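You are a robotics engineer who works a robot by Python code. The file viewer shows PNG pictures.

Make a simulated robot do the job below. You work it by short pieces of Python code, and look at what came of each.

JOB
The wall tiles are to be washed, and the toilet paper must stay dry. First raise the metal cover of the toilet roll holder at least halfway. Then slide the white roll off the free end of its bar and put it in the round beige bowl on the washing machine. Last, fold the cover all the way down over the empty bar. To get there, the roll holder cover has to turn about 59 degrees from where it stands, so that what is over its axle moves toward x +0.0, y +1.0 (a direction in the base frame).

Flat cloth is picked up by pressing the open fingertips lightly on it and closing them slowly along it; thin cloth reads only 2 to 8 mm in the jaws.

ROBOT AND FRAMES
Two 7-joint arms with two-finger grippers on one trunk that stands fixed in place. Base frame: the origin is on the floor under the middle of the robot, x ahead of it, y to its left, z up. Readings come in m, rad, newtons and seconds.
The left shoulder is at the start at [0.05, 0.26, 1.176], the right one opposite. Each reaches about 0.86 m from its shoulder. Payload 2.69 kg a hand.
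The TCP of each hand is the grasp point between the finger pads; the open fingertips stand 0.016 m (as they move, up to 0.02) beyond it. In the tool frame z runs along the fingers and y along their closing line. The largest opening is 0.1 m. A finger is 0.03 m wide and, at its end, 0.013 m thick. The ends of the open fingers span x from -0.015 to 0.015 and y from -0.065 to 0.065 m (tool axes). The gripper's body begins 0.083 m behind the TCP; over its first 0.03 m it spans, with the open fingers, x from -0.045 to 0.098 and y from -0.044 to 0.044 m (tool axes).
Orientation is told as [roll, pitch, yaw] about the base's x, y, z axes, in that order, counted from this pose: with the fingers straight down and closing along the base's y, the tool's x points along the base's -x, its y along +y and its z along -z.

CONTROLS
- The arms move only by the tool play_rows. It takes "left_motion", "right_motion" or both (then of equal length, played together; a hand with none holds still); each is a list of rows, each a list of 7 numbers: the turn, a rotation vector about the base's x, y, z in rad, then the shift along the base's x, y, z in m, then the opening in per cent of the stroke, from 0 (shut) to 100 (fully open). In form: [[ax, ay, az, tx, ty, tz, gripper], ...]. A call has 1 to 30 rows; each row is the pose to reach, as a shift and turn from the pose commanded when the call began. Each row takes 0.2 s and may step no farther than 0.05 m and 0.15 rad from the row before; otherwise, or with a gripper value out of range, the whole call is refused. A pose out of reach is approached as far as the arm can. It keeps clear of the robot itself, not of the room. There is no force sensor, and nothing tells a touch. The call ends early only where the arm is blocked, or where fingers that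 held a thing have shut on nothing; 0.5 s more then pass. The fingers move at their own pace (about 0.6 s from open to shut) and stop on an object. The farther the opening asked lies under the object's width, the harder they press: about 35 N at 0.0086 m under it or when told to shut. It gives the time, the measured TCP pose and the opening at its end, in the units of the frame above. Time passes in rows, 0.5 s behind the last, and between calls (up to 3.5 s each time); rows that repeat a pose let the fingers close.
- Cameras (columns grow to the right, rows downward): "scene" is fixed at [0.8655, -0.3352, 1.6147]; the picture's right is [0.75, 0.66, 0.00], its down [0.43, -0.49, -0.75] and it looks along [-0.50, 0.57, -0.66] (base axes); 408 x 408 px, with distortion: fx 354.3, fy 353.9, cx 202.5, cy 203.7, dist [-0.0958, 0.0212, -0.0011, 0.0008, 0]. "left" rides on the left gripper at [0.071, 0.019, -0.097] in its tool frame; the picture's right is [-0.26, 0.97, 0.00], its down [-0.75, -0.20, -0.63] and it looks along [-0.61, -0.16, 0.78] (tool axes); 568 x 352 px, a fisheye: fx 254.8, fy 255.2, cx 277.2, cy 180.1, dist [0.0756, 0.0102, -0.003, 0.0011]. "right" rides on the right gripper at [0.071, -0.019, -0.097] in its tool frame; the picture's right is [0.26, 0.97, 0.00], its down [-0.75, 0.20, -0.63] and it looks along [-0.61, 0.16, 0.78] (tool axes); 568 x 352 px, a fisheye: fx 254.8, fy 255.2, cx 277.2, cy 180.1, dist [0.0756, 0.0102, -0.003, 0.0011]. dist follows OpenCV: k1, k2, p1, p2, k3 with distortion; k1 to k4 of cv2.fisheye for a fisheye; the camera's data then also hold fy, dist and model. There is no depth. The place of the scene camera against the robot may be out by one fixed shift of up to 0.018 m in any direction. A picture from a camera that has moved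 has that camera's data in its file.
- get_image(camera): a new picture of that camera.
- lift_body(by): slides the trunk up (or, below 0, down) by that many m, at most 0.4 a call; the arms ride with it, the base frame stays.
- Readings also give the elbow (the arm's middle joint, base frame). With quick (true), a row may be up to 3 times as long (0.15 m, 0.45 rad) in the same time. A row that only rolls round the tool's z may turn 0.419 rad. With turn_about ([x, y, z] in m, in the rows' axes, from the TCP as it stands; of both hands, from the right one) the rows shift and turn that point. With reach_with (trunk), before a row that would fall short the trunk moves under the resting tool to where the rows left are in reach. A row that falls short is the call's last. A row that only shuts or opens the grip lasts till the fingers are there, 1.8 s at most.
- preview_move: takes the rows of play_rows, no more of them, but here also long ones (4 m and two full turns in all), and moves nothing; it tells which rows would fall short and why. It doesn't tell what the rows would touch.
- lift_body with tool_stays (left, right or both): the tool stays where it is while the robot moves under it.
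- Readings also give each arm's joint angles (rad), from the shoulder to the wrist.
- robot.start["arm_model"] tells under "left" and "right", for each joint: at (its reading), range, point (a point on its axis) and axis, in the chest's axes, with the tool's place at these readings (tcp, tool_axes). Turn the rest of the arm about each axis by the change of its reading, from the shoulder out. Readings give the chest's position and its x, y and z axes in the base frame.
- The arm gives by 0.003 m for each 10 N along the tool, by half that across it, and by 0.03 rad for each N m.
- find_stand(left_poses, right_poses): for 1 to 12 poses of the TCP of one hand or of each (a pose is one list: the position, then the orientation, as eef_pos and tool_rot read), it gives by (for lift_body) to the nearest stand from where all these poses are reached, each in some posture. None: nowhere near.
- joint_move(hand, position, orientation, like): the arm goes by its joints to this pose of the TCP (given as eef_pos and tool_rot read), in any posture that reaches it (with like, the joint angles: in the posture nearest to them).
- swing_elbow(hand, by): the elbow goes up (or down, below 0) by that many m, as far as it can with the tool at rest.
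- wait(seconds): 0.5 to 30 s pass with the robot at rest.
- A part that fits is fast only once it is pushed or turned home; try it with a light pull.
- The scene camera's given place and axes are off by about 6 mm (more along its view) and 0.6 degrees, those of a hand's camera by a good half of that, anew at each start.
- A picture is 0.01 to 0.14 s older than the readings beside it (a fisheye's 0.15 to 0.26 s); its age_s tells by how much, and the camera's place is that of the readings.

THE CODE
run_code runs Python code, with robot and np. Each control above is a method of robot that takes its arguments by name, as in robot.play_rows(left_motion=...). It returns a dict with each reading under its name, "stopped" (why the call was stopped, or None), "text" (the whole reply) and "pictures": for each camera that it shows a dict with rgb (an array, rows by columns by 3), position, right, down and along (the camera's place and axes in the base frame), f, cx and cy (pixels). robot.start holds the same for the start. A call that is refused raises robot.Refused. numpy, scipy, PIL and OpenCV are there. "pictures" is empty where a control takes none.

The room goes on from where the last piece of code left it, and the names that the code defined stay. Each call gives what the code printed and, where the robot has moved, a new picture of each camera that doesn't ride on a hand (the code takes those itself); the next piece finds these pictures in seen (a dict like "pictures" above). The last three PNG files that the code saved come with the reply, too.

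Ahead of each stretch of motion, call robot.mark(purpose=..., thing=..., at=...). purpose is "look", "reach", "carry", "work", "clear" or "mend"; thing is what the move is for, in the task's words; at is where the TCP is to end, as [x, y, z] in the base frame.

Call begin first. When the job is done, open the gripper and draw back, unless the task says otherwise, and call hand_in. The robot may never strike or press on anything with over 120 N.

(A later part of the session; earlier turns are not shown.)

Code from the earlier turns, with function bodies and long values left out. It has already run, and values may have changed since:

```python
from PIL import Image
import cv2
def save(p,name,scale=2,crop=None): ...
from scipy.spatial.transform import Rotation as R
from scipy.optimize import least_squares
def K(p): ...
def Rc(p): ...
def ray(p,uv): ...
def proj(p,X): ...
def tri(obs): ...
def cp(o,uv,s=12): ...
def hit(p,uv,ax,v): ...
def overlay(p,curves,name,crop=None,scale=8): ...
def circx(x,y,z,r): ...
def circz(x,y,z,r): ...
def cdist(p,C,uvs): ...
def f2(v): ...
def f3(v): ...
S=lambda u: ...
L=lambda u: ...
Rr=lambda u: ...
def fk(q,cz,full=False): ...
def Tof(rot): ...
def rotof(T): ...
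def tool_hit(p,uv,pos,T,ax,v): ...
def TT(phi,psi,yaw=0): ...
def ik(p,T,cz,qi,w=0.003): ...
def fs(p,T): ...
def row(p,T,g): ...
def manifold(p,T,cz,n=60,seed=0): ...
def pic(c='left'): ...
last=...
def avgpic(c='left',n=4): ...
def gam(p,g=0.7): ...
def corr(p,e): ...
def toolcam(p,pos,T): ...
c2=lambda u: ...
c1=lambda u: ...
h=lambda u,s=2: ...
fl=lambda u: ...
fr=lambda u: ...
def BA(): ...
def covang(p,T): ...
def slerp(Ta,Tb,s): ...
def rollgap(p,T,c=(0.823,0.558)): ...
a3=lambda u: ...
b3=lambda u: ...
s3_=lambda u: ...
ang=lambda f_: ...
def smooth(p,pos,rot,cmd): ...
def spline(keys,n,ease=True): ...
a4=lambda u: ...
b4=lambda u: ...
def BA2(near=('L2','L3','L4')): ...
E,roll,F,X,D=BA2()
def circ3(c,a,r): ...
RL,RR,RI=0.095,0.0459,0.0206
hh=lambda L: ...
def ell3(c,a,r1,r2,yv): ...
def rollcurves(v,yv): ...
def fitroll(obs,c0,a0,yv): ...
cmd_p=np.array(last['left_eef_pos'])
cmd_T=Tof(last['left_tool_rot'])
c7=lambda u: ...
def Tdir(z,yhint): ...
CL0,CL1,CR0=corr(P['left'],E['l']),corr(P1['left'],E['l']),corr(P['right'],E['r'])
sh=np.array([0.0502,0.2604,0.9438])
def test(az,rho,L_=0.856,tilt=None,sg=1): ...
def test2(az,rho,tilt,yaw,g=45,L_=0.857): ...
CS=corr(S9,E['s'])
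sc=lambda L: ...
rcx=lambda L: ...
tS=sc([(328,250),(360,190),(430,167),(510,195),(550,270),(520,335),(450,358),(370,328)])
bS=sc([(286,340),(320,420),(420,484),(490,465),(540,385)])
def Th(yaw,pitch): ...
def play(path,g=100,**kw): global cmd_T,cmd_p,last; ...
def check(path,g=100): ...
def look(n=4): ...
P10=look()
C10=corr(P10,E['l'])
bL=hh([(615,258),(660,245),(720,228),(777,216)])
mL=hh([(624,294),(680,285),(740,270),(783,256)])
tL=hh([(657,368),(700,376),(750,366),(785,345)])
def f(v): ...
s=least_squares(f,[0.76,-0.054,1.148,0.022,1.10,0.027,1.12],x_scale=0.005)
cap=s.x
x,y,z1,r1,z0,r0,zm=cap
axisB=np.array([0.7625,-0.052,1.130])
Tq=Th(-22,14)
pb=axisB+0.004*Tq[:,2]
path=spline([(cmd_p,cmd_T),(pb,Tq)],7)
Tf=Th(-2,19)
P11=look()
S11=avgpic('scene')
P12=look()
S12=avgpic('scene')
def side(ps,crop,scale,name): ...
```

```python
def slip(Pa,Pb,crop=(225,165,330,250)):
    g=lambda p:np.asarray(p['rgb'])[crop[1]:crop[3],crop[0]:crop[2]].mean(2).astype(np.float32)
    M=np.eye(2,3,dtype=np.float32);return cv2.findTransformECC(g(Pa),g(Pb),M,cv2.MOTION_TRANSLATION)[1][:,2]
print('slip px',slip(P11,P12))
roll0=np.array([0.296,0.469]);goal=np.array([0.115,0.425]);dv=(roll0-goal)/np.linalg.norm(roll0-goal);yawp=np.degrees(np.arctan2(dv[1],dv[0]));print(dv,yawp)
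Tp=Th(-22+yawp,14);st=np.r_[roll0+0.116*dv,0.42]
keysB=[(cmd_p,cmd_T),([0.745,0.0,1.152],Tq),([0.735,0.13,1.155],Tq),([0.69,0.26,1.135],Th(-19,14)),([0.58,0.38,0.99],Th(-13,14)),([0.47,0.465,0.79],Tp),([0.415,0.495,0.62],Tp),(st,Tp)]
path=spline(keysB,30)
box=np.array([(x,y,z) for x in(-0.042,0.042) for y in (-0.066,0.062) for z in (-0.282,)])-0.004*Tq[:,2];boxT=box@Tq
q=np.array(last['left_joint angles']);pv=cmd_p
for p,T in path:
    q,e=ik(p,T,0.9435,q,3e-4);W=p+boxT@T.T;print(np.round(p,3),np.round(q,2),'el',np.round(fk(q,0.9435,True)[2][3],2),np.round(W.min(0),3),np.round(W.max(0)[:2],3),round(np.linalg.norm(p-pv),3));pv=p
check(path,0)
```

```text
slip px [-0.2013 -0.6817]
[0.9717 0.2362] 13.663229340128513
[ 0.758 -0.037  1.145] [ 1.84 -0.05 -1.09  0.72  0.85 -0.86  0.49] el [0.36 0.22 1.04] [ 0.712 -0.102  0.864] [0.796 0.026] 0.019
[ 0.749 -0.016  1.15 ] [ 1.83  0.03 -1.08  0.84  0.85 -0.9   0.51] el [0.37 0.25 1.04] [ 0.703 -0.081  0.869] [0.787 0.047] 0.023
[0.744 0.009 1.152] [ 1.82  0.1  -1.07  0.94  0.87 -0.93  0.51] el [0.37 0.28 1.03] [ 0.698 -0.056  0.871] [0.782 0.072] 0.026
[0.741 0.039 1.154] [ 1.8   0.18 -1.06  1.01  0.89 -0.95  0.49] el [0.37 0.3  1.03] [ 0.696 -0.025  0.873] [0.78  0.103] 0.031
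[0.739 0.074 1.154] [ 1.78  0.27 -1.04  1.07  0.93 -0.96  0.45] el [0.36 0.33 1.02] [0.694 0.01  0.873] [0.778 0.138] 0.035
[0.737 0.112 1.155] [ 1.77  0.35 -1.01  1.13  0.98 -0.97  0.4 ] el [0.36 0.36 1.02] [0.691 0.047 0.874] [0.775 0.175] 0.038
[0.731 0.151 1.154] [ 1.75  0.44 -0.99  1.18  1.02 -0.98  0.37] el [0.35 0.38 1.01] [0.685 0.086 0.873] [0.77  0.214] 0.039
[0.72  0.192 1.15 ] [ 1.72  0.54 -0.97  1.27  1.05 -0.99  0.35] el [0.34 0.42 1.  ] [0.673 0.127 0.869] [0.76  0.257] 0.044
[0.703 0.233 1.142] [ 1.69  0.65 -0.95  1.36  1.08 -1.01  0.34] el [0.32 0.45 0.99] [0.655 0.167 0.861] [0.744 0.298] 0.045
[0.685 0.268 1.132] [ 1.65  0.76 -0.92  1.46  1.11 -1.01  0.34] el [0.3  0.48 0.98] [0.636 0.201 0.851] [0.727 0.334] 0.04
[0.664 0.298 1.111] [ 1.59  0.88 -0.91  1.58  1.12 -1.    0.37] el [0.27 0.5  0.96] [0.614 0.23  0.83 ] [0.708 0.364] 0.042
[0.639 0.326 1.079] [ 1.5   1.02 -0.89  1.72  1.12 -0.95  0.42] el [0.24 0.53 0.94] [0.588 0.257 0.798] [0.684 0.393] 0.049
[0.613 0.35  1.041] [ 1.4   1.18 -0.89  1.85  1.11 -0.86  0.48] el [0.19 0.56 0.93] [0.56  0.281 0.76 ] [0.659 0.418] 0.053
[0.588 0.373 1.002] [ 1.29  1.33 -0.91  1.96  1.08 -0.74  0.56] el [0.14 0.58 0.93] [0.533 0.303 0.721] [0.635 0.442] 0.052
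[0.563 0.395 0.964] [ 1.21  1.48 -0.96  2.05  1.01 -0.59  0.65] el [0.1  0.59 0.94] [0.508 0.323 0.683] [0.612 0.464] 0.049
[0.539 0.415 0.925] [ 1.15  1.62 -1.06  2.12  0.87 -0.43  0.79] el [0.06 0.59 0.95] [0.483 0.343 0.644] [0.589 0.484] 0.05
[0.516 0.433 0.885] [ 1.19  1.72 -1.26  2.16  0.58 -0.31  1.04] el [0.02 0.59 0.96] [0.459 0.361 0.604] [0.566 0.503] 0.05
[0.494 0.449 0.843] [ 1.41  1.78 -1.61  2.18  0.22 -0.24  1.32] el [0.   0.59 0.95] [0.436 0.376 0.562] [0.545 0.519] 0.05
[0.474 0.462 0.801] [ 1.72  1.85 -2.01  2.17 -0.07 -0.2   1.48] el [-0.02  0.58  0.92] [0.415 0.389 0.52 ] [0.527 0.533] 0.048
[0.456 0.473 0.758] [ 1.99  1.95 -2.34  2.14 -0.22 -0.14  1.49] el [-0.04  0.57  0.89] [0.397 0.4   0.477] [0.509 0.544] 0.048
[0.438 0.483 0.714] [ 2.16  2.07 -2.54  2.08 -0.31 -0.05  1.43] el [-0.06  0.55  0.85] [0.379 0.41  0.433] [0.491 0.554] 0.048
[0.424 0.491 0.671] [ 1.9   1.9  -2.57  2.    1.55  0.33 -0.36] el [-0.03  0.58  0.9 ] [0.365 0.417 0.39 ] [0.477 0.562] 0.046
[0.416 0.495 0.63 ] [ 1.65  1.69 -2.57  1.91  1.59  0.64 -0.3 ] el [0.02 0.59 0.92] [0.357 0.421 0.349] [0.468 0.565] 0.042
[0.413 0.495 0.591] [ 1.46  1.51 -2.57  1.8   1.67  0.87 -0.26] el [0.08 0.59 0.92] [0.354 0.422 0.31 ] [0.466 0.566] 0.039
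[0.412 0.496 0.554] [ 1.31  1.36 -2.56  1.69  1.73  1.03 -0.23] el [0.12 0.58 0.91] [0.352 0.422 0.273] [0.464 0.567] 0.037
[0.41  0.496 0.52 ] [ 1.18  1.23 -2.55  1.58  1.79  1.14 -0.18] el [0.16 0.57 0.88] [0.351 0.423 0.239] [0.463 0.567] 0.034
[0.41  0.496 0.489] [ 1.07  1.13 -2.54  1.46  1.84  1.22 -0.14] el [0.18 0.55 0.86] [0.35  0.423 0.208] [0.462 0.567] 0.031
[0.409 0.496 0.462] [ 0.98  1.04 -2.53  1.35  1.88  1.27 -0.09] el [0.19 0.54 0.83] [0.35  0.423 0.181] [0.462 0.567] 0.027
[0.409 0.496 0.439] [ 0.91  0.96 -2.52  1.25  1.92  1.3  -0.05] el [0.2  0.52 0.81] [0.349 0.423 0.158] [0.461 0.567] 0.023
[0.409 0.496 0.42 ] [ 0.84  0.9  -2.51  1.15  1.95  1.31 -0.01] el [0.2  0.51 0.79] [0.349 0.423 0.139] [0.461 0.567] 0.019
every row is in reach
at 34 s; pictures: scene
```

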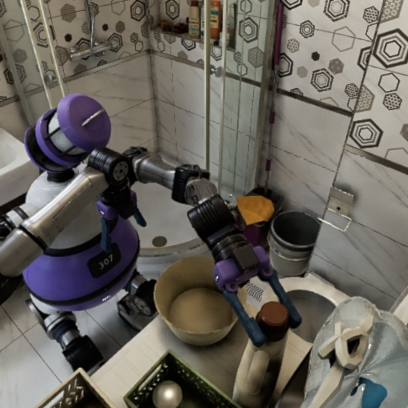

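```python
r=robot.get_image(camera='left');print(r['text'][:40]);print('slip px',slip(P11,avgpic()))
keysB=[(cmd_p,cmd_T),([0.745,0.0,1.152],Tq),([0.735,0.13,1.155],Tq),([0.70,0.26,1.135],Th(-16,14)),([0.63,0.34,0.98],Th(0,14)),([0.54,0.38,0.79],Th(8,14)),([0.425,0.43,0.635],Th(2,14)),(st,Tp)]
path=spline(keysB,40)
q=np.array(last['left_joint angles']);pv=cmd_p
for p,T in path:
    q,e=ik(p,T,0.9435,q,3e-4);W=p+boxT@T.T;print(np.round(p,3),np.round(q,2),'el',np.round(fk(q,0.9435,True)[2][3],2),np.round(W.min(0),3),np.round(W.max(0)[:2],3),round(np.linalg.norm(p-pv),3));pv=p
Tu=Th(-22+yawp,19)
fl_=[(np.r_[roll0+0.116*dv,0.305],Tu),(np.r_[goal+0.108*dv,0.305],Tu)]
check(path[1::2]+fl_,0);check(path[3::4]+fl_+[(np.r_[goal+0.15*dv,0.42],Tp)]+path[31::-4],0)
```

```text
taken
slip px [-0.1995 -0.6808]
[ 0.76  -0.041  1.144] [ 1.85 -0.07 -1.09  0.7   0.86 -0.85  0.48] el [0.36 0.22 1.04] [ 0.714 -0.106  0.863] [0.798 0.022] 0.014
[ 0.753 -0.026  1.148] [ 1.84 -0.01 -1.08  0.79  0.85 -0.88  0.5 ] el [0.37 0.24 1.04] [ 0.707 -0.091  0.867] [0.791 0.037] 0.017
[ 0.747 -0.009  1.151] [ 1.83  0.05 -1.08  0.88  0.86 -0.91  0.51] el [0.37 0.26 1.04] [ 0.701 -0.074  0.87 ] [0.785 0.054] 0.019
[0.744 0.011 1.153] [ 1.81  0.11 -1.07  0.94  0.87 -0.93  0.51] el [0.37 0.28 1.03] [ 0.698 -0.053  0.871] [0.782 0.075] 0.02
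[0.741 0.034 1.153] [ 1.8   0.17 -1.06  1.    0.89 -0.95  0.49] el [0.37 0.3  1.03] [ 0.696 -0.03   0.872] [0.78  0.098] 0.023
[0.74  0.06  1.154] [ 1.79  0.23 -1.05  1.05  0.91 -0.95  0.47] el [0.37 0.32 1.02] [ 0.694 -0.004  0.873] [0.778 0.124] 0.026
[0.738 0.088 1.155] [ 1.78  0.3  -1.03  1.1   0.95 -0.96  0.43] el [0.36 0.34 1.02] [0.693 0.024 0.874] [0.777 0.152] 0.028
[0.736 0.117 1.155] [ 1.76  0.36 -1.01  1.13  0.98 -0.97  0.4 ] el [0.36 0.36 1.01] [0.691 0.053 0.874] [0.775 0.181] 0.029
[0.733 0.147 1.155] [ 1.75  0.43 -1.    1.18  1.   -0.98  0.38] el [0.35 0.38 1.01] [0.686 0.082 0.874] [0.772 0.211] 0.03
[0.726 0.179 1.152] [ 1.74  0.5  -0.98  1.23  1.02 -0.99  0.37] el [0.34 0.4  1.  ] [0.678 0.113 0.871] [0.767 0.244] 0.033
[0.718 0.212 1.147] [ 1.71  0.58 -0.97  1.3   1.03 -1.    0.37] el [0.33 0.43 1.  ] [0.668 0.145 0.866] [0.76  0.278] 0.034
[0.708 0.242 1.141] [ 1.69  0.66 -0.96  1.36  1.04 -1.01  0.38] el [0.32 0.45 0.99] [0.657 0.174 0.86 ] [0.752 0.308] 0.032
[0.698 0.264 1.133] [ 1.67  0.72 -0.95  1.43  1.03 -1.02  0.41] el [0.31 0.47 0.98] [0.645 0.195 0.852] [0.743 0.332] 0.026
[0.687 0.283 1.117] [ 1.62  0.78 -0.94  1.51  0.97 -1.04  0.47] el [0.29 0.48 0.97] [0.632 0.211 0.836] [0.735 0.351] 0.026
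[0.675 0.299 1.092] [ 1.56  0.85 -0.94  1.62  0.91 -1.04  0.56] el [0.28 0.5  0.95] [0.617 0.226 0.811] [0.726 0.369] 0.032
[0.663 0.313 1.06 ] [ 1.49  0.93 -0.94  1.72  0.83 -1.03  0.66] el [0.26 0.51 0.94] [0.602 0.239 0.779] [0.716 0.384] 0.037
[0.649 0.326 1.026] [ 1.41  1.   -0.95  1.83  0.74 -1.02  0.77] el [0.24 0.53 0.92] [0.586 0.25  0.745] [0.706 0.398] 0.039
[0.635 0.336 0.992] [ 1.32  1.06 -0.96  1.92  0.64 -1.02  0.88] el [0.22 0.54 0.91] [0.57  0.26  0.711] [0.694 0.409] 0.038
[0.621 0.346 0.96 ] [ 1.24  1.12 -0.96  1.99  0.55 -1.01  0.98] el [0.2  0.55 0.9 ] [0.554 0.268 0.679] [0.682 0.419] 0.036
[0.606 0.353 0.927] [ 1.16  1.18 -0.98  2.06  0.45 -0.99  1.08] el [0.18 0.56 0.9 ] [0.539 0.276 0.646] [0.668 0.427] 0.037
[0.591 0.36  0.893] [ 1.06  1.23 -0.99  2.12  0.33 -0.97  1.19] el [0.16 0.57 0.89] [0.523 0.282 0.612] [0.654 0.433] 0.038
[0.576 0.366 0.859] [ 0.97  1.28 -1.02  2.16  0.2  -0.97  1.31] el [0.15 0.57 0.89] [0.506 0.288 0.578] [0.639 0.44 ] 0.038
[0.559 0.372 0.825] [ 0.88  1.31 -1.05  2.2   0.06 -0.97  1.43] el [0.13 0.57 0.89] [0.489 0.294 0.544] [0.624 0.446] 0.038
[0.542 0.379 0.793] [ 0.79  1.35 -1.08  2.22 -0.08 -0.98  1.55] el [0.12 0.58 0.89] [0.471 0.3   0.512] [0.607 0.453] 0.037
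[0.521 0.387 0.764] [ 0.71  1.4  -1.12  2.24 -0.22 -0.94  1.68] el [0.1  0.58 0.89] [0.451 0.309 0.483] [0.586 0.461] 0.037
[0.496 0.396 0.736] [ 0.63  1.46 -1.17  2.25 -0.39 -0.91  1.83] el [0.09 0.59 0.9 ] [0.426 0.318 0.455] [0.56 0.47] 0.038
[0.47  0.405 0.71 ] [ 0.55  1.51 -1.23  2.25 -0.57 -0.9   1.99] el [0.08 0.59 0.91] [0.401 0.327 0.429] [0.534 0.479] 0.038
[0.448 0.414 0.684] [ 0.49  1.54 -1.29  2.23 -0.74 -0.91  2.13] el [0.07 0.59 0.92] [0.379 0.336 0.403] [0.511 0.488] 0.035
[0.432 0.423 0.658] [ 0.43  1.54 -1.34  2.18 -0.88 -0.92  2.24] el [0.07 0.59 0.92] [0.364 0.345 0.377] [0.494 0.496] 0.032
[0.424 0.431 0.631] [ 0.4   1.51 -1.37  2.11 -0.99 -0.92  2.33] el [0.07 0.59 0.91] [0.357 0.354 0.35 ] [0.486 0.505] 0.029
[0.421 0.44  0.605] [ 0.37  1.47 -1.4   2.02 -1.09 -0.91  2.42] el [0.07 0.59 0.9 ] [0.354 0.362 0.324] [0.481 0.513] 0.028
[0.418 0.448 0.579] [ 0.35  1.43 -1.42  1.92 -1.19 -0.91  2.51] el [0.08 0.58 0.88] [0.352 0.371 0.298] [0.477 0.521] 0.027
[0.415 0.455 0.554] [ 0.33  1.38 -1.43  1.82 -1.28 -0.91  2.6 ] el [0.08 0.58 0.87] [0.351 0.379 0.273] [0.473 0.528] 0.026
[0.413 0.463 0.53 ] [ 0.32  1.34 -1.45  1.72 -1.36 -0.91  2.68] el [0.08 0.58 0.85] [0.349 0.387 0.249] [0.47  0.535] 0.025
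[0.411 0.47  0.507] [ 0.31  1.29 -1.47  1.62 -1.43 -0.92  2.76] el [0.09 0.57 0.84] [0.349 0.395 0.226] [0.468 0.542] 0.024
[0.41  0.476 0.486] [ 0.31  1.24 -1.48  1.52 -1.5  -0.92  2.83] el [0.09 0.57 0.82] [0.348 0.401 0.205] [0.466 0.548] 0.022
[0.409 0.482 0.466] [ 0.31  1.19 -1.5   1.42 -1.56 -0.94  2.9 ] el [0.09 0.56 0.81] [0.348 0.408 0.185] [0.464 0.554] 0.02
[0.409 0.488 0.449] [ 0.31  1.14 -1.52  1.33 -1.61 -0.95  2.97] el [0.1  0.55 0.8 ] [0.349 0.414 0.167] [0.463 0.559] 0.018
[0.409 0.492 0.433] [ 0.41  1.1  -1.68  1.25 -1.57 -1.01  3.  ] el [0.12 0.54 0.79] [0.349 0.419 0.152] [0.462 0.563] 0.016
[0.409 0.496 0.42 ] [ 0.4   1.06 -1.68  1.2  -1.57 -1.01  3.  ] el [0.12 0.54 0.78] [0.349 0.423 0.139] [0.461 0.567] 0.014
every row is in reach
every row is in reach
at 34 s; pictures: scene
```

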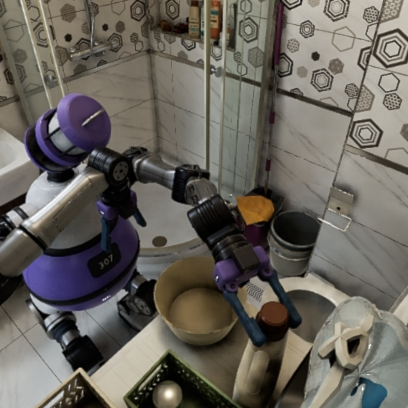

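```python
def simpath(path,q,verbose=False):
    Q=[q];El=[]
    for p,T in path:
        q,e=ik(p,T,0.9435,q,3e-4);Q.append(q);El.append(fk(q,0.9435,True)[2][3])
        if verbose:print(np.round(p,3),np.round(q,2),np.round(El[-1],2))
    Q=np.array(Q);return Q,np.array(El)
rz=lambda T,a:T@R.from_rotvec([0,0,a]).as_matrix()
def mk(yw,ym):
    return [(cmd_p,cmd_T),([0.745,0.0,1.152],Tq),([0.735,0.13,1.155],Tq),([0.70,0.26,1.135],Th(-22+(yw+22)*0.25,14)),([0.63,ym-0.05,0.98],Th(-22+(yw+22)*0.75,14)),([0.54,ym,0.79],Th(yw,14)),([0.425,ym+0.045,0.635],Th((2*yw-8)/3,14)),(st,Tp)]
for yw,ym in [(-10,0.42),(-16,0.42),(-22,0.42),(-28,0.42),(-34,0.42),(-22,0.45),(8,0.38)]:
    path=spline(mk(yw,ym),40);Q,El=simpath(path+spline([path[-1]]+fl_,10),np.array(last['left_joint angles']))
    print(yw,ym,'max dq',np.abs(np.diff(Q,axis=0)).max().round(2),'q at st',Q[40].round(2),'end',Q[-1].round(2),'min el x',El[:,0].min().round(2))
    for a in (1.5,-1.5):print('    ',robot.preview_move(left_motion=[row(p,T,0) for p,T in path[1::2]+[fl_[0],(fl_[0][0],rz(Tu,a))]])['text'][:100])
```

```text
-10 0.42 max dq 0.38 q at st [ 0.4   1.06 -1.68  1.2  -1.57 -1.01  3.  ] end [ 0.02  0.79 -1.7   0.89 -1.57 -1.29  3.  ] min el x 0.05
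     every row is in reach
     every row is in reach
-16 0.42 max dq 0.72 q at st [ 0.4   1.06 -1.68  1.2  -1.57 -1.01  3.  ] end [ 0.02  0.79 -1.7   0.89 -1.57 -1.29  3.  ] min el x 0.05
     every row is in reach
     every row is in reach
-22 0.42 max dq 0.39 q at st [ 0.3   1.05 -1.53  1.15  1.45  0.97 -0.06] end [-0.05  0.77 -1.53  0.82  1.42  1.26 -0.06] min el x 0.04
     every row is in reach
     every row is in reach
-28 0.42 max dq 0.77 q at st [-0.28  0.37  0.34  1.15  2.35 -0.67 -2.11] end [-0.42  0.2   0.47  0.82  2.43 -1.02 -2.5 ] min el x -0.07
     left hand would fall short: row 22 (row 22: joint 7 at its end (1 is at the shoulder); short by 0.00
     every row is in reach
-34 0.42 max dq 0.45 q at st [-0.3   0.41  0.27  1.15  2.46 -0.64 -2.17] end [-0.06  0.36  0.08  0.03  2.83 -1.43 -2.77] min el x -0.06
     left hand would fall short: row 22 (row 22: joint 7 at its end (1 is at the shoulder); short by 0.00
     every row is in reach
-22 0.45 max dq 1.63 q at st [ 0.84  0.9  -2.52  1.15  1.95  1.32 -0.01] end [ 0.29  0.65 -2.46  0.82  2.1   1.55  0.  ] min el x -0.06
     left hand would fall short: row 22 (row 22: joint 7 at its end (1 is at the shoulder); short by 0.00
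     every row is in reach
8 0.38 max dq 0.17 q at st [ 0.4   1.06 -1.68  1.2  -1.57 -1.01  3.  ] end [ 0.02  0.79 -1.7   0.89 -1.57 -1.29  3.  ] min el x 0.05
     every row is in reach
     every row is in reach
at 34 s; pictures: scene
```

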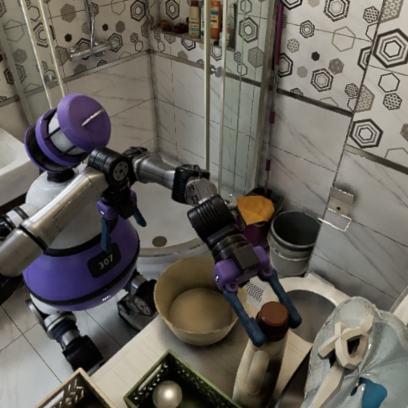

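```python
keysB=mk(-16,0.41)
pa=spline(keysB[:4],14);pbb=spline(keysB[3:],30)
assert check(pa[1::2]+pbb[1::2]+fl_+[(fl_[1][0],rz(Tu,1.5))],0)
robot.mark(purpose="mend",thing="detergent bottle, down behind the fallen roll",at=st.tolist())
r=play(pa,0)
sl=slip(P11,avgpic());print('slip px',sl)
if r['stopped'] is None and np.linalg.norm(sl)<3 and check(pbb,0):
    r=play(pbb,0)
P13=look();print('slip px',slip(P11,P13));R13=avgpic('right')
save(gam(P13),'a.png',2);save(gam(R13),'b.png',6,(290,0,500,170))
```

```text
every row is in reach
stopped: None | pos [0.7013, 0.259, 1.1349] err [ 0.0013 -0.001  -0.0001] rot err [ 0.0004  0.0046 -0.0031] w 0.0482 q [1.677, 0.716, -0.942, 1.374, 1.155, -0.988, 0.276] el [0.3053, 0.464, 0.9785] chest [0.0015, 0.0011, 0.9433]
slip px [-0.5987  0.3465]
every row is in reach
stopped: None | pos [0.41, 0.4949, 0.4211] err [ 0.0013 -0.0015  0.0011] rot err [-0.001   0.0016 -0.0013] w 0.0482 q [-0.276, 0.799, -0.367, 1.161, 0.518, 0.604, 0.281] el [0.0023, 0.4925, 0.713] chest [0.0005, 0.0002, 0.9434]
cam est [[-0.6, -0.3, 0.4], [1.0, -0.6, 0.3], [-0.3, 0.9, -0.8]]
slip px [-1.2396  0.5551]
at 46 s; pictures: scene, a.png, b.png
```

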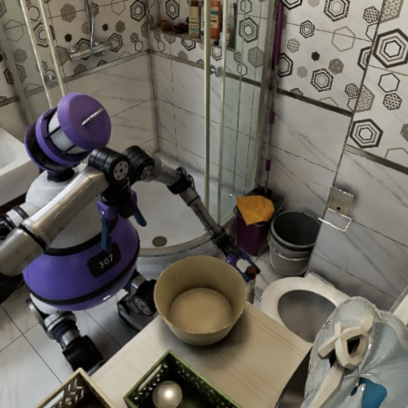

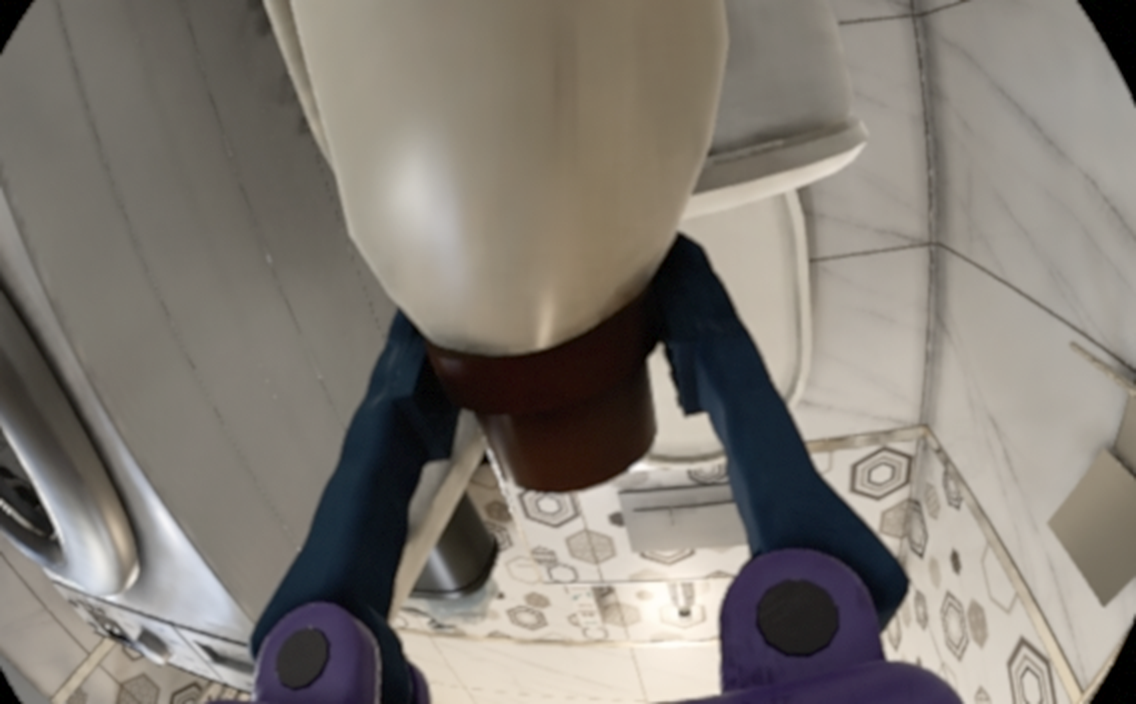

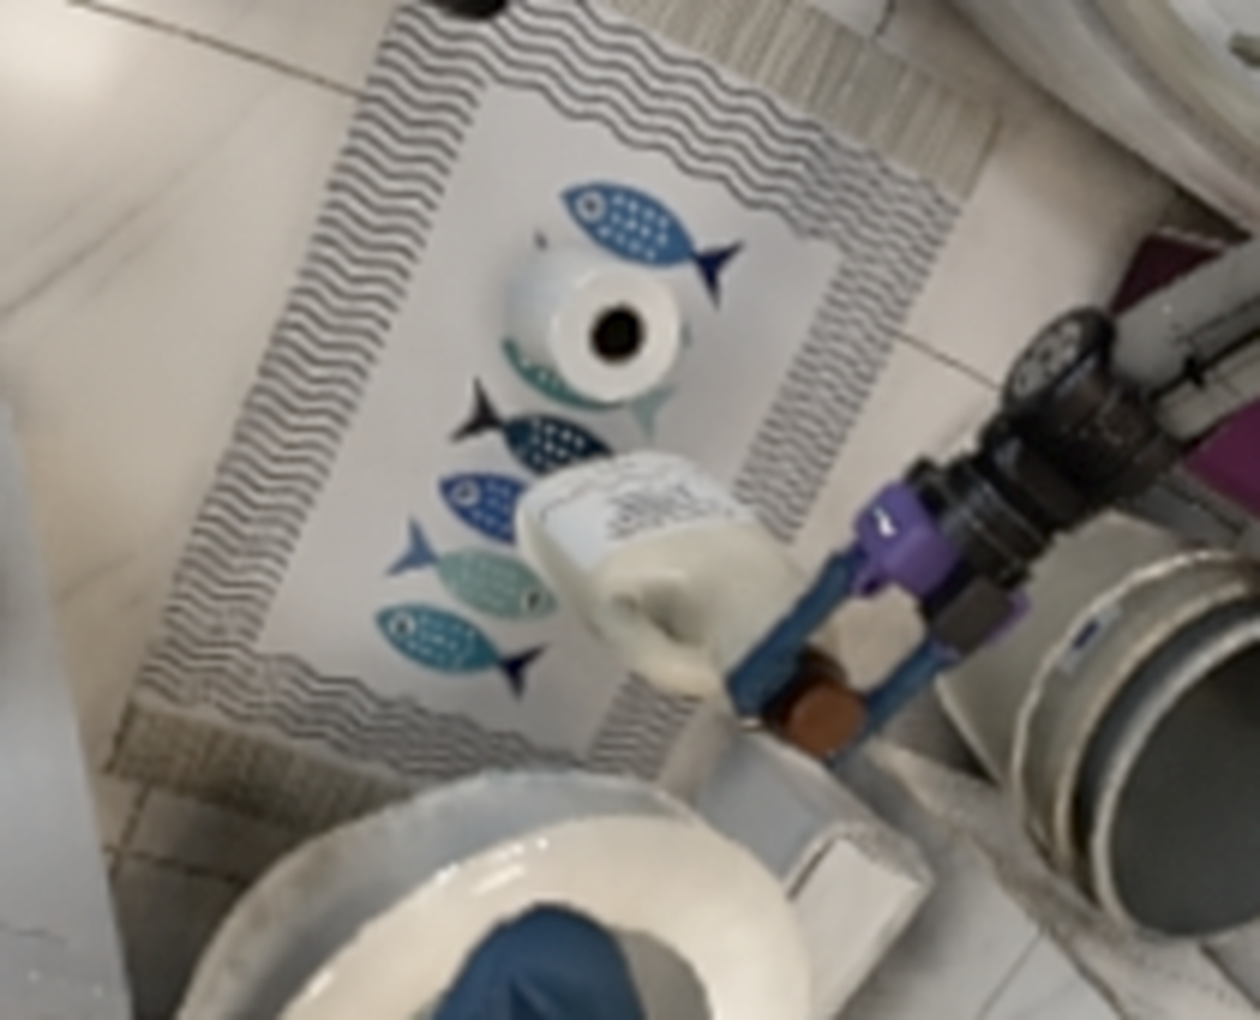

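```python
CR=corr(R13,E['r'])
print('cap top',hit(CR,cp((290,0),(826,720),6),2,0.444))
for u in [(519,520),(528,492),(560,474),(600,459),(640,451),(675,455)]:print(hit(CR,cp((290,0),u,6),2,0.145))
print('foot',hit(CR,cp((290,0),(470,15),6),2,0.03),hit(CR,cp((290,0),(470,15),6),2,0.25))
W=cmd_p+boxT@cmd_T.T
overlay(CR,[(W[[0,1,3,2,0]],'red'),(circz(0.296,0.469,0.1,RR),'lime'),(circz(*goal,0.1,RR),'blue')],'a.png',(350,0,450,135),9)
# label features for the yaw of the face on the washer
print('label other end',tri([(CR0,cp((160,200),(190,325),8)),(CL0,cp((175,240),(140,325),8))]),'G',tri([(CR0,cp((160,200),(440,328),8)),(CL0,cp((175,240),(280,290),8))]))
```

```text
cap top [0.4033 0.4953 0.444 ]
[0.4261 0.4363 0.145 ]
[0.4068 0.4338 0.145 ]
[0.3884 0.4491 0.145 ]
[0.3699 0.4706 0.145 ]
[0.3553 0.4943 0.145 ]
[0.349  0.5188 0.145 ]
foot [0.1417 0.3178 0.03  ] [0.1622 0.2488 0.25  ]
label other end (array([ 0.7462, -0.102 ,  0.9672]), [array([ 0. , -0.4]), array([0.1, 0.3])]) G (array([ 0.7163, -0.0286,  0.9745]), [array([-0. ,  0.3]), array([-0. , -0.2])])
at 46 s; pictures: a.png
```

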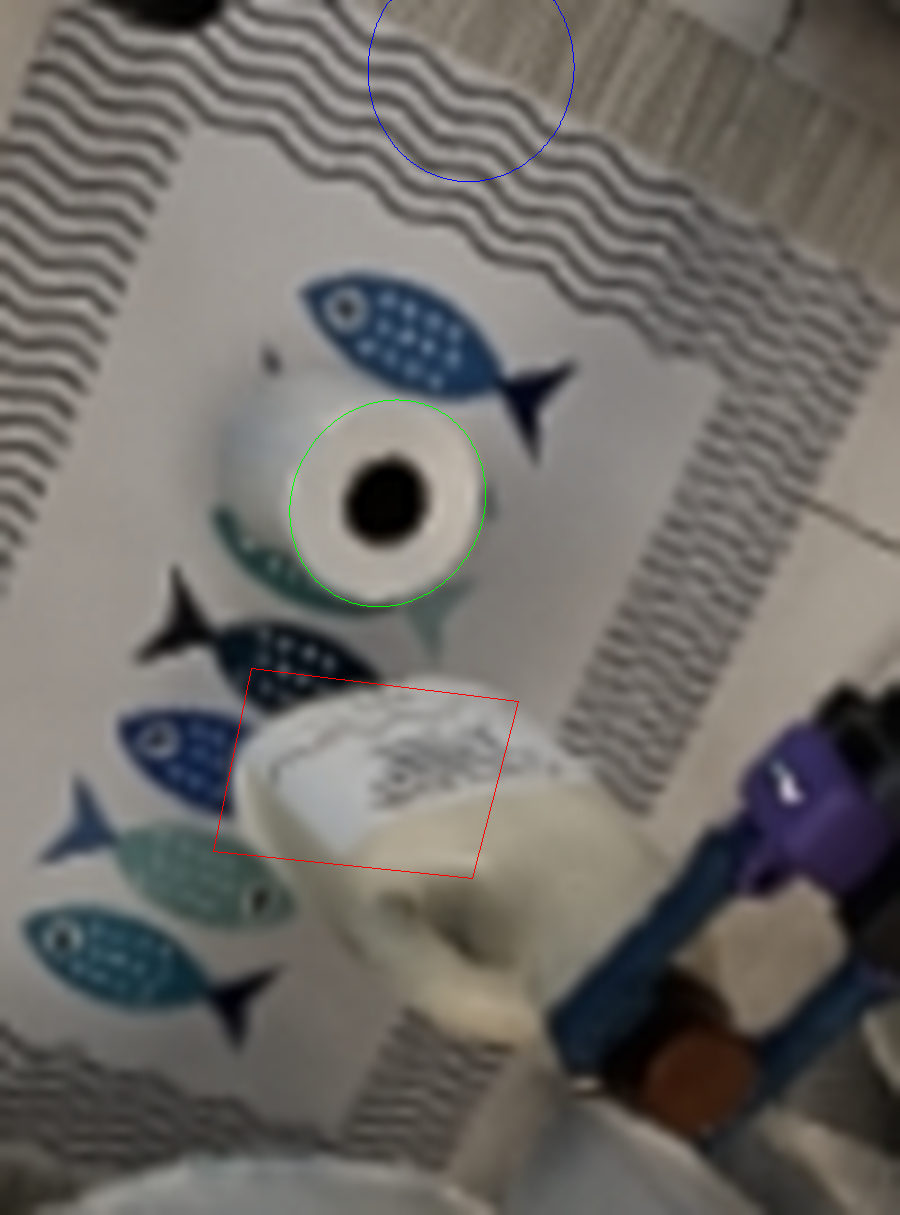

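```python
cT=cmd_T.T@(np.array([0.3558,0.4945,0.145])-cmd_p)   # contact point in the tool frame, local normal about 23 deg at yaw of Tp
Tref=Tp.copy()
def pushpose(c,n,hgt,gap=0,under=3):
    nv=np.array([np.cos(np.radians(n)),np.sin(np.radians(n)),0])
    T=R.from_rotvec(np.radians(under)*np.cross([0,0,1],nv)).as_matrix()@R.from_euler('z',n-23,degrees=True).as_matrix()@Tref
    return np.r_[c,hgt]+(RR+gap)*nv-T@cT,T
k0=pushpose(roll0,14,0.10,0.018,2);k1=pushpose(roll0,14,0.052,0.008)
path=spline([(cmd_p,cmd_T),k0,k1],7)+[pushpose(roll0-s_*dv,14,max(0.03,0.047-0.35*s_)) for s_ in np.linspace(0,0.07,9)]
print([round(np.linalg.norm(p-0.205*T[:,2]-sh),3) for p,T in path]);print(path[6][0],path[-1][0],[round((p+boxT@T.T)[:,2].min(),3) for p,T in path[-1:]])
assert check(path,0)
robot.mark(purpose="mend",thing="white toilet roll, drawn along the mat into reach",at=path[-1][0].tolist())
play(path,0)
R14=avgpic('right');CR=corr(R14,E['r']);print('slip',slip(P11,avgpic()))
overlay(gam(CR),[(circz(*(roll0-0.07*dv),0.1,RR),'lime'),(circz(*goal,0.1,RR),'blue')],'a.png',(350,0,460,125),9)
```

```text
[np.float64(0.573), np.float64(0.584), np.float64(0.598), np.float64(0.616), np.float64(0.63), np.float64(0.643), np.float64(0.651), np.float64(0.653), np.float64(0.652), np.float64(0.652), np.float64(0.652), np.float64(0.652), np.float64(0.652), np.float64(0.651), np.float64(0.649), np.float64(0.647)]
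[0.4148 0.4791 0.324 ] [0.339  0.4606 0.302 ] [np.float64(0.019)]
every row is in reach
stopped: None | pos [0.339, 0.4613, 0.3061] err [0.     0.0007 0.0041] rot err [-0.001   0.0089 -0.0006] w 0.0482 q [-0.017, 0.565, -0.661, 0.457, 0.29, 1.054, 0.436] el [0.0606, 0.4267, 0.6552] chest [0.0004, 0.0001, 0.9434]
slip [-1.6324  1.0183]
at 49 s; pictures: scene, a.png
```

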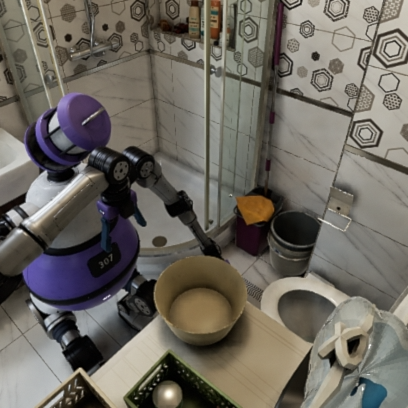

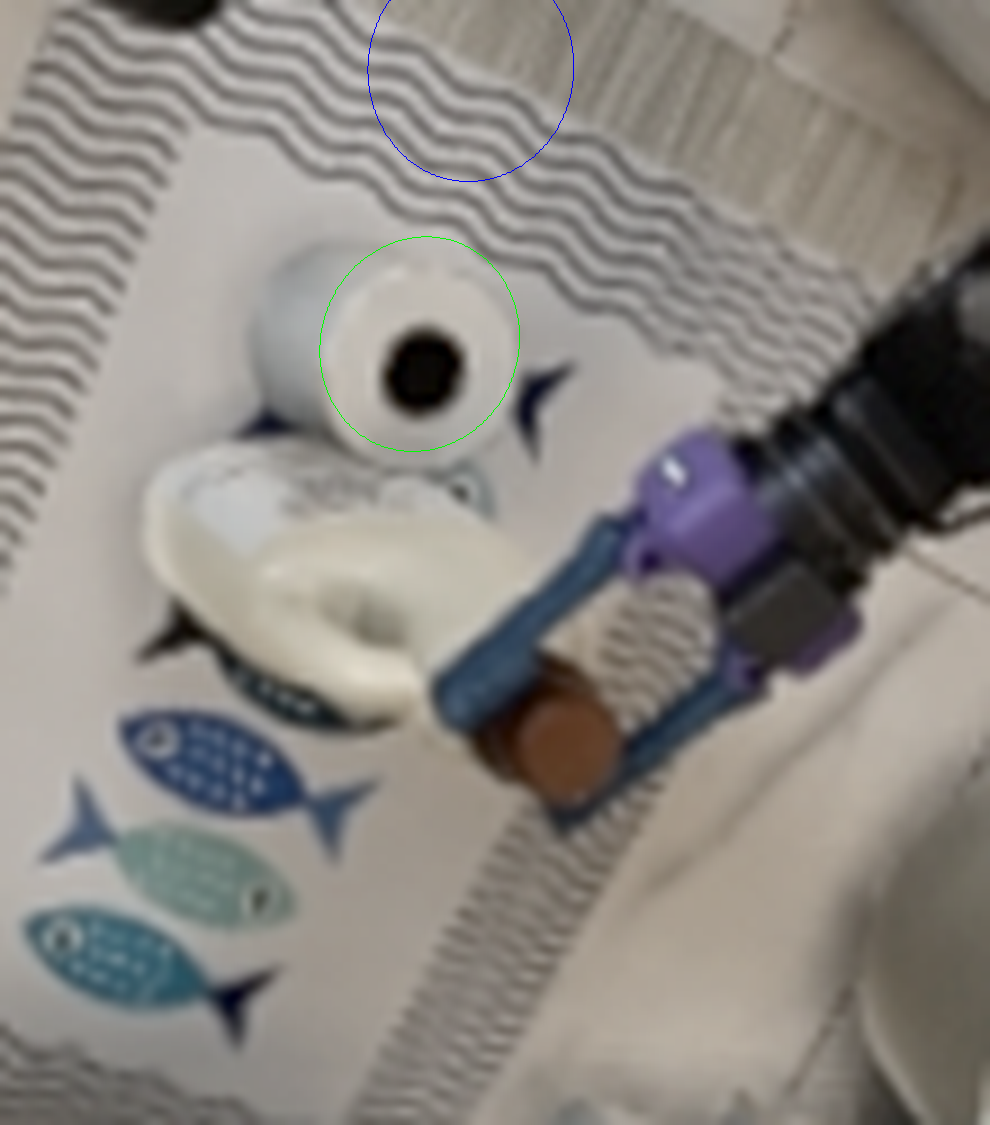

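```python
def findhole(C,guess,z=0.1,w=9):
    uv=proj(C,np.r_[guess,z])[0];g=np.asarray(C['rgb']).mean(2);u0,v0=int(uv[0]),int(uv[1])
    va,ua=max(0,v0-w),u0-w;sub=g[va:v0+w+1,ua:u0+w+1];m=(sub<(sub.min()+np.percentile(sub,80))/2).astype(np.uint8)
    n,lab,stt,cen=cv2.connectedComponentsWithStats(m);k=1+np.argmax(stt[1:,4]);return hit(C,cen[k]+[ua,va],2,z)[:2]
c1_=findhole(CR,roll0-0.058*dv);lag=c1_-(roll0-0.07*dv);print(c1_,lag)
goal=np.array([0.132,0.424]);d2=(c1_-goal);Lp=np.linalg.norm(d2);d2/=Lp;n2=np.degrees(np.arctan2(d2[1],d2[0]));print(Lp,n2)
path=spline([(cmd_p,cmd_T),pushpose(goal-lag,n2+1,0.03)],12)
assert check(path,0)
robot.mark(purpose="mend",thing="white toilet roll, drawn along the mat into reach",at=path[-1][0].tolist())
play(path,0)
R15=avgpic('right');CR=corr(R15,E['r']);print('slip',slip(P11,avgpic()));print(findhole(CR,goal))
overlay(gam(CR),[(circz(*goal,0.1,RR),'blue')],'a.png',(350,0,460,105),9)
```

```text
[0.2383 0.4587] [0.0104 0.0062]
0.11185514719913296 18.075757180177632
every row is in reach
stopped: None | pos [0.2324, 0.4374, 0.3029] err [0.0009 0.0017 0.0009] rot err [-0.0028  0.0048 -0.0042] w 0.0482 q [-0.347, 0.562, -0.513, 0.723, 0.407, 1.051, 0.241] el [-0.027, 0.4285, 0.6742] chest [0.0002, 0.0001, 0.9434]
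slip [-1.6618  0.8697]
[0.1354 0.4319]
at 53 s; pictures: scene, a.png
```

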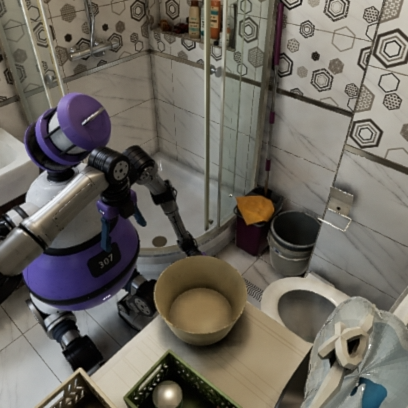

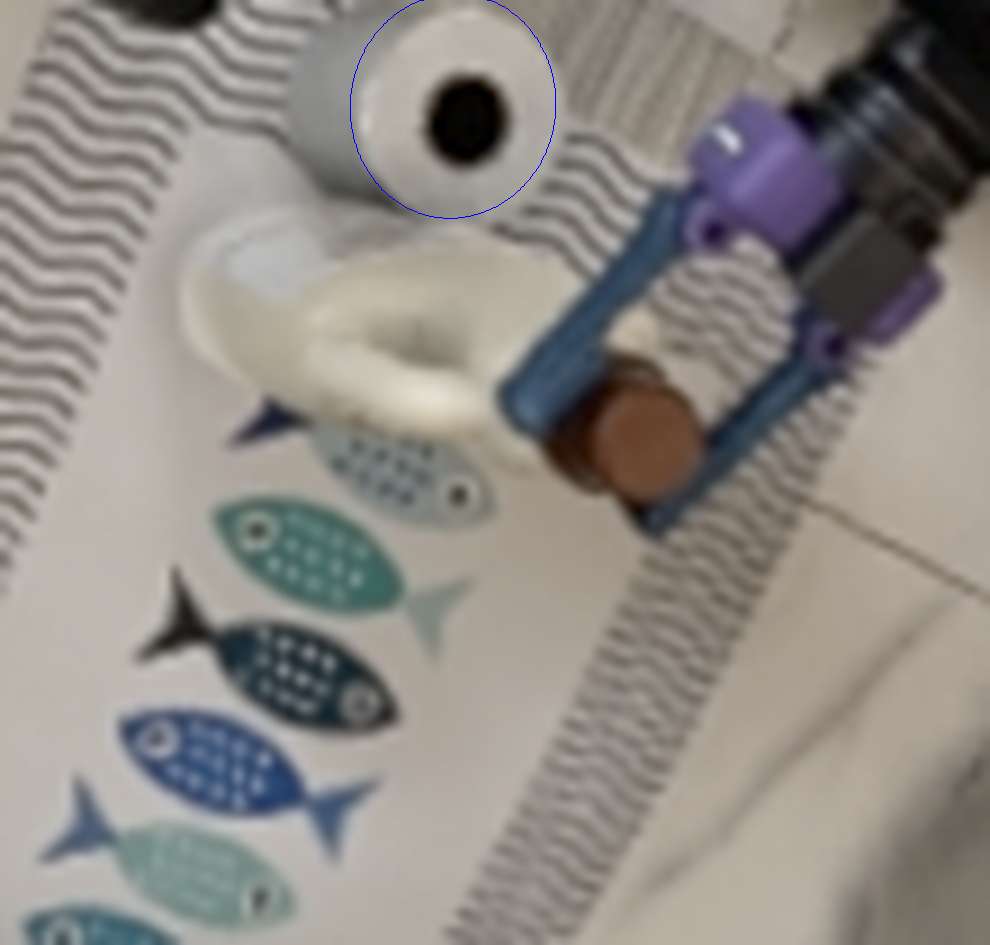

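```python
rollc=findhole(CR,goal)
def pinch(c,yaw,tilt,off=0.03,Lw=0.652):
    yv=np.array([np.cos(np.radians(yaw)),np.sin(np.radians(yaw)),0]);xy=np.r_[c,0]-off*yv
    u=xy-sh;u[2]=0;u/=np.linalg.norm(u);zt=u*np.sin(np.radians(tilt))+[0,0,-np.cos(np.radians(tilt))]
    w=(xy-0.205*zt-sh)[:2];xy[2]=sh[2]-np.sqrt(Lw**2-w@w)+0.205*zt[2]
    return xy,Tdir(zt,yv)
for yaw in [0,20,40,60]:
    for tilt in [2,5,8]:
        p,T=pinch(rollc,yaw,tilt)
        print(yaw,tilt,p,robot.preview_move(left_motion=[row(p+[0.05,0.05,0.12],T,50),row(p+[0,0,0.025],T,50),row(p,T,50)])['text'][:110])
back=[(cmd_p,cmd_T),(cmd_p+[0.035,0.01,0.02],cmd_T),([0.34,0.46,0.44],Th(-15,14))]+keysB[6:2:-1]
pr1=spline(back,30)
print(np.round([np.linalg.norm(b[0]-a[0]) for a,b in zip(pr1,pr1[1:])],3))
for p,T in pr1:
    W=p+boxT@T.T;print(np.round(W.min(0),3),np.round(W.max(0)[:2],3),end=' | ')
pr2=spline(keysB[3:0:-1]+[(pb+[0,0,0.016],Tq)],14)
check(pr1[1::2]+pr2[1::2]+[(pb,Tq)],0)
```

```text
0 2 [0.1054 0.4319 0.1103] every row is in reach
0 5 [0.1054 0.4319 0.1081] every row is in reach
0 8 [0.1054 0.4319 0.1067] every row is in reach
20 2 [0.1072 0.4216 0.1078] every row is in reach
20 5 [0.1072 0.4216 0.1058] every row is in reach
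20 8 [0.1072 0.4216 0.1045] every row is in reach
40 2 [0.1124 0.4126 0.1062] every row is in reach
40 5 [0.1124 0.4126 0.1043] left hand would fall short: row 3 (row 3: the arm would meet the robot's body; short by 0.022 m and 0.0 rad; n
40 8 [0.1124 0.4126 0.1031] left hand would fall short: row 2, 3 (row 2: the arm would meet the robot's body; short by 0.013 m and 0.0 rad
60 2 [0.1204 0.4059 0.1055] every row is in reach
60 5 [0.1204 0.4059 0.1036] left hand would fall short: row 2, 3 (row 2: the arm would meet the robot's body; short by 0.007 m and 0.0 rad
60 8 [0.1204 0.4059 0.1025] left hand would fall short: row 2, 3 (row 2: the arm would meet the robot's body; short by 0.018 m and 0.0 rad
[0.019 0.021 0.024 0.028 0.032 0.034 0.036 0.038 0.041 0.042 0.042 0.042
 0.043 0.044 0.044 0.043 0.043 0.043 0.042 0.04  0.038 0.035 0.033 0.031
 0.029 0.026 0.023 0.02  0.016]
[0.176 0.364 0.026] [0.281 0.504] | [0.193 0.369 0.035] [0.297 0.509] | [0.209 0.373 0.05 ] [0.313 0.513] | [0.227 0.378 0.069] [0.33  0.517] | [0.245 0.383 0.093] [0.347 0.522] | [0.264 0.387 0.122] [0.364 0.525] | [0.283 0.39  0.153] [0.382 0.527] | [0.299 0.39  0.185] [0.399 0.528] | [0.314 0.389 0.22 ] [0.414 0.527] | [0.328 0.388 0.258] [0.429 0.527] | [0.344 0.387 0.297] [0.445 0.526] | [0.361 0.385 0.335] [0.463 0.524] | [0.381 0.383 0.371] [0.483 0.522] | [0.407 0.376 0.405] [0.507 0.514] | [0.434 0.365 0.438] [0.534 0.503] | [0.462 0.353 0.471] [0.56 0.49] | [0.486 0.342 0.506] [0.583 0.478] | [0.507 0.333 0.542] [0.603 0.469] | [0.525 0.324 0.58 ] [0.621 0.46 ] | [0.543 0.316 0.617] [0.638 0.451] | [0.559 0.307 0.653] [0.653 0.442] | [0.574 0.297 0.686] [0.668 0.431] | [0.588 0.285 0.716] [0.681 0.419] | [0.601 0.272 0.744] [0.693 0.405] | [0.613 0.257 0.769] [0.704 0.39 ] | [0.624 0.243 0.791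] [0.714 0.374] | [0.633 0.228 0.811] [0.722 0.36 ] | [0.641 0.215 0.828] [0.729 0.346] | [0.648 0.204 0.843] [0.735 0.334] | [0.653 0.194 0.854] [0.74  0.324] | every row is in reach
at 53 s; pictures: scene
```

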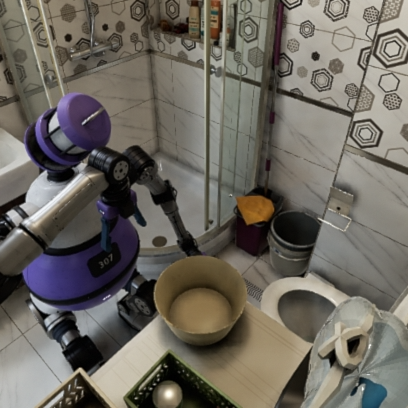

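```python
robot.mark(purpose="mend",thing="detergent bottle, back to its place on the washing machine",at=pb.tolist())
assert check(pr1,0)
r=play(pr1,0)
sl=slip(P11,avgpic());print('slip',sl)
pr2=spline([(cmd_p,cmd_T)]+keysB[2:0:-1]+[(pb+[0,0,0.014],Tq)],14)+[(pb+[0,0,z],Tq) for z in (0.009,0.004,0.001,-0.0005)]
if r['stopped'] is None and np.linalg.norm(sl)<6 and check(pr2,0):
    r=play(pr2,0)
P16=look();S16=avgpic('scene');print('slip',slip(P11,P16))
side([P11,P16],(150,20,420,290),3,'a.png');side([S11,S16],(190,240,330,408),5,'b.png')
```

```text
every row is in reach
stopped: None | pos [0.7011, 0.2612, 1.1345] err [ 0.0011  0.0012 -0.0005] rot err [-0.0024  0.0077 -0.0006] w 0.0482 q [1.494, 0.559, -0.564, 1.37, 0.953, -1.178, 0.152] el [0.3382, 0.4266, 0.9385] chest [0.0009, -0.0002, 0.9429]
slip [-0.7969 -0.3158]
every row is in reach
stopped: None | pos [0.7654, -0.0549, 1.1315] err [-0.0007 -0.0014  0.003 ] rot err [-0.0001  0.0005  0.001 ] w 0.0482 q [1.752, -0.169, -0.798, 0.654, 0.597, -0.885, 0.382] el [0.3649, 0.1871, 1.0167] chest [0.001, 0.0001, 0.9418]
cam est [[-0.7, -0.6, 0.6], [-0.0, -0.4, 1.2], [0.7, 1.0, -1.8]]
slip [-0.0632 -0.5553]
at 64 s; pictures: scene, a.png, b.png
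```

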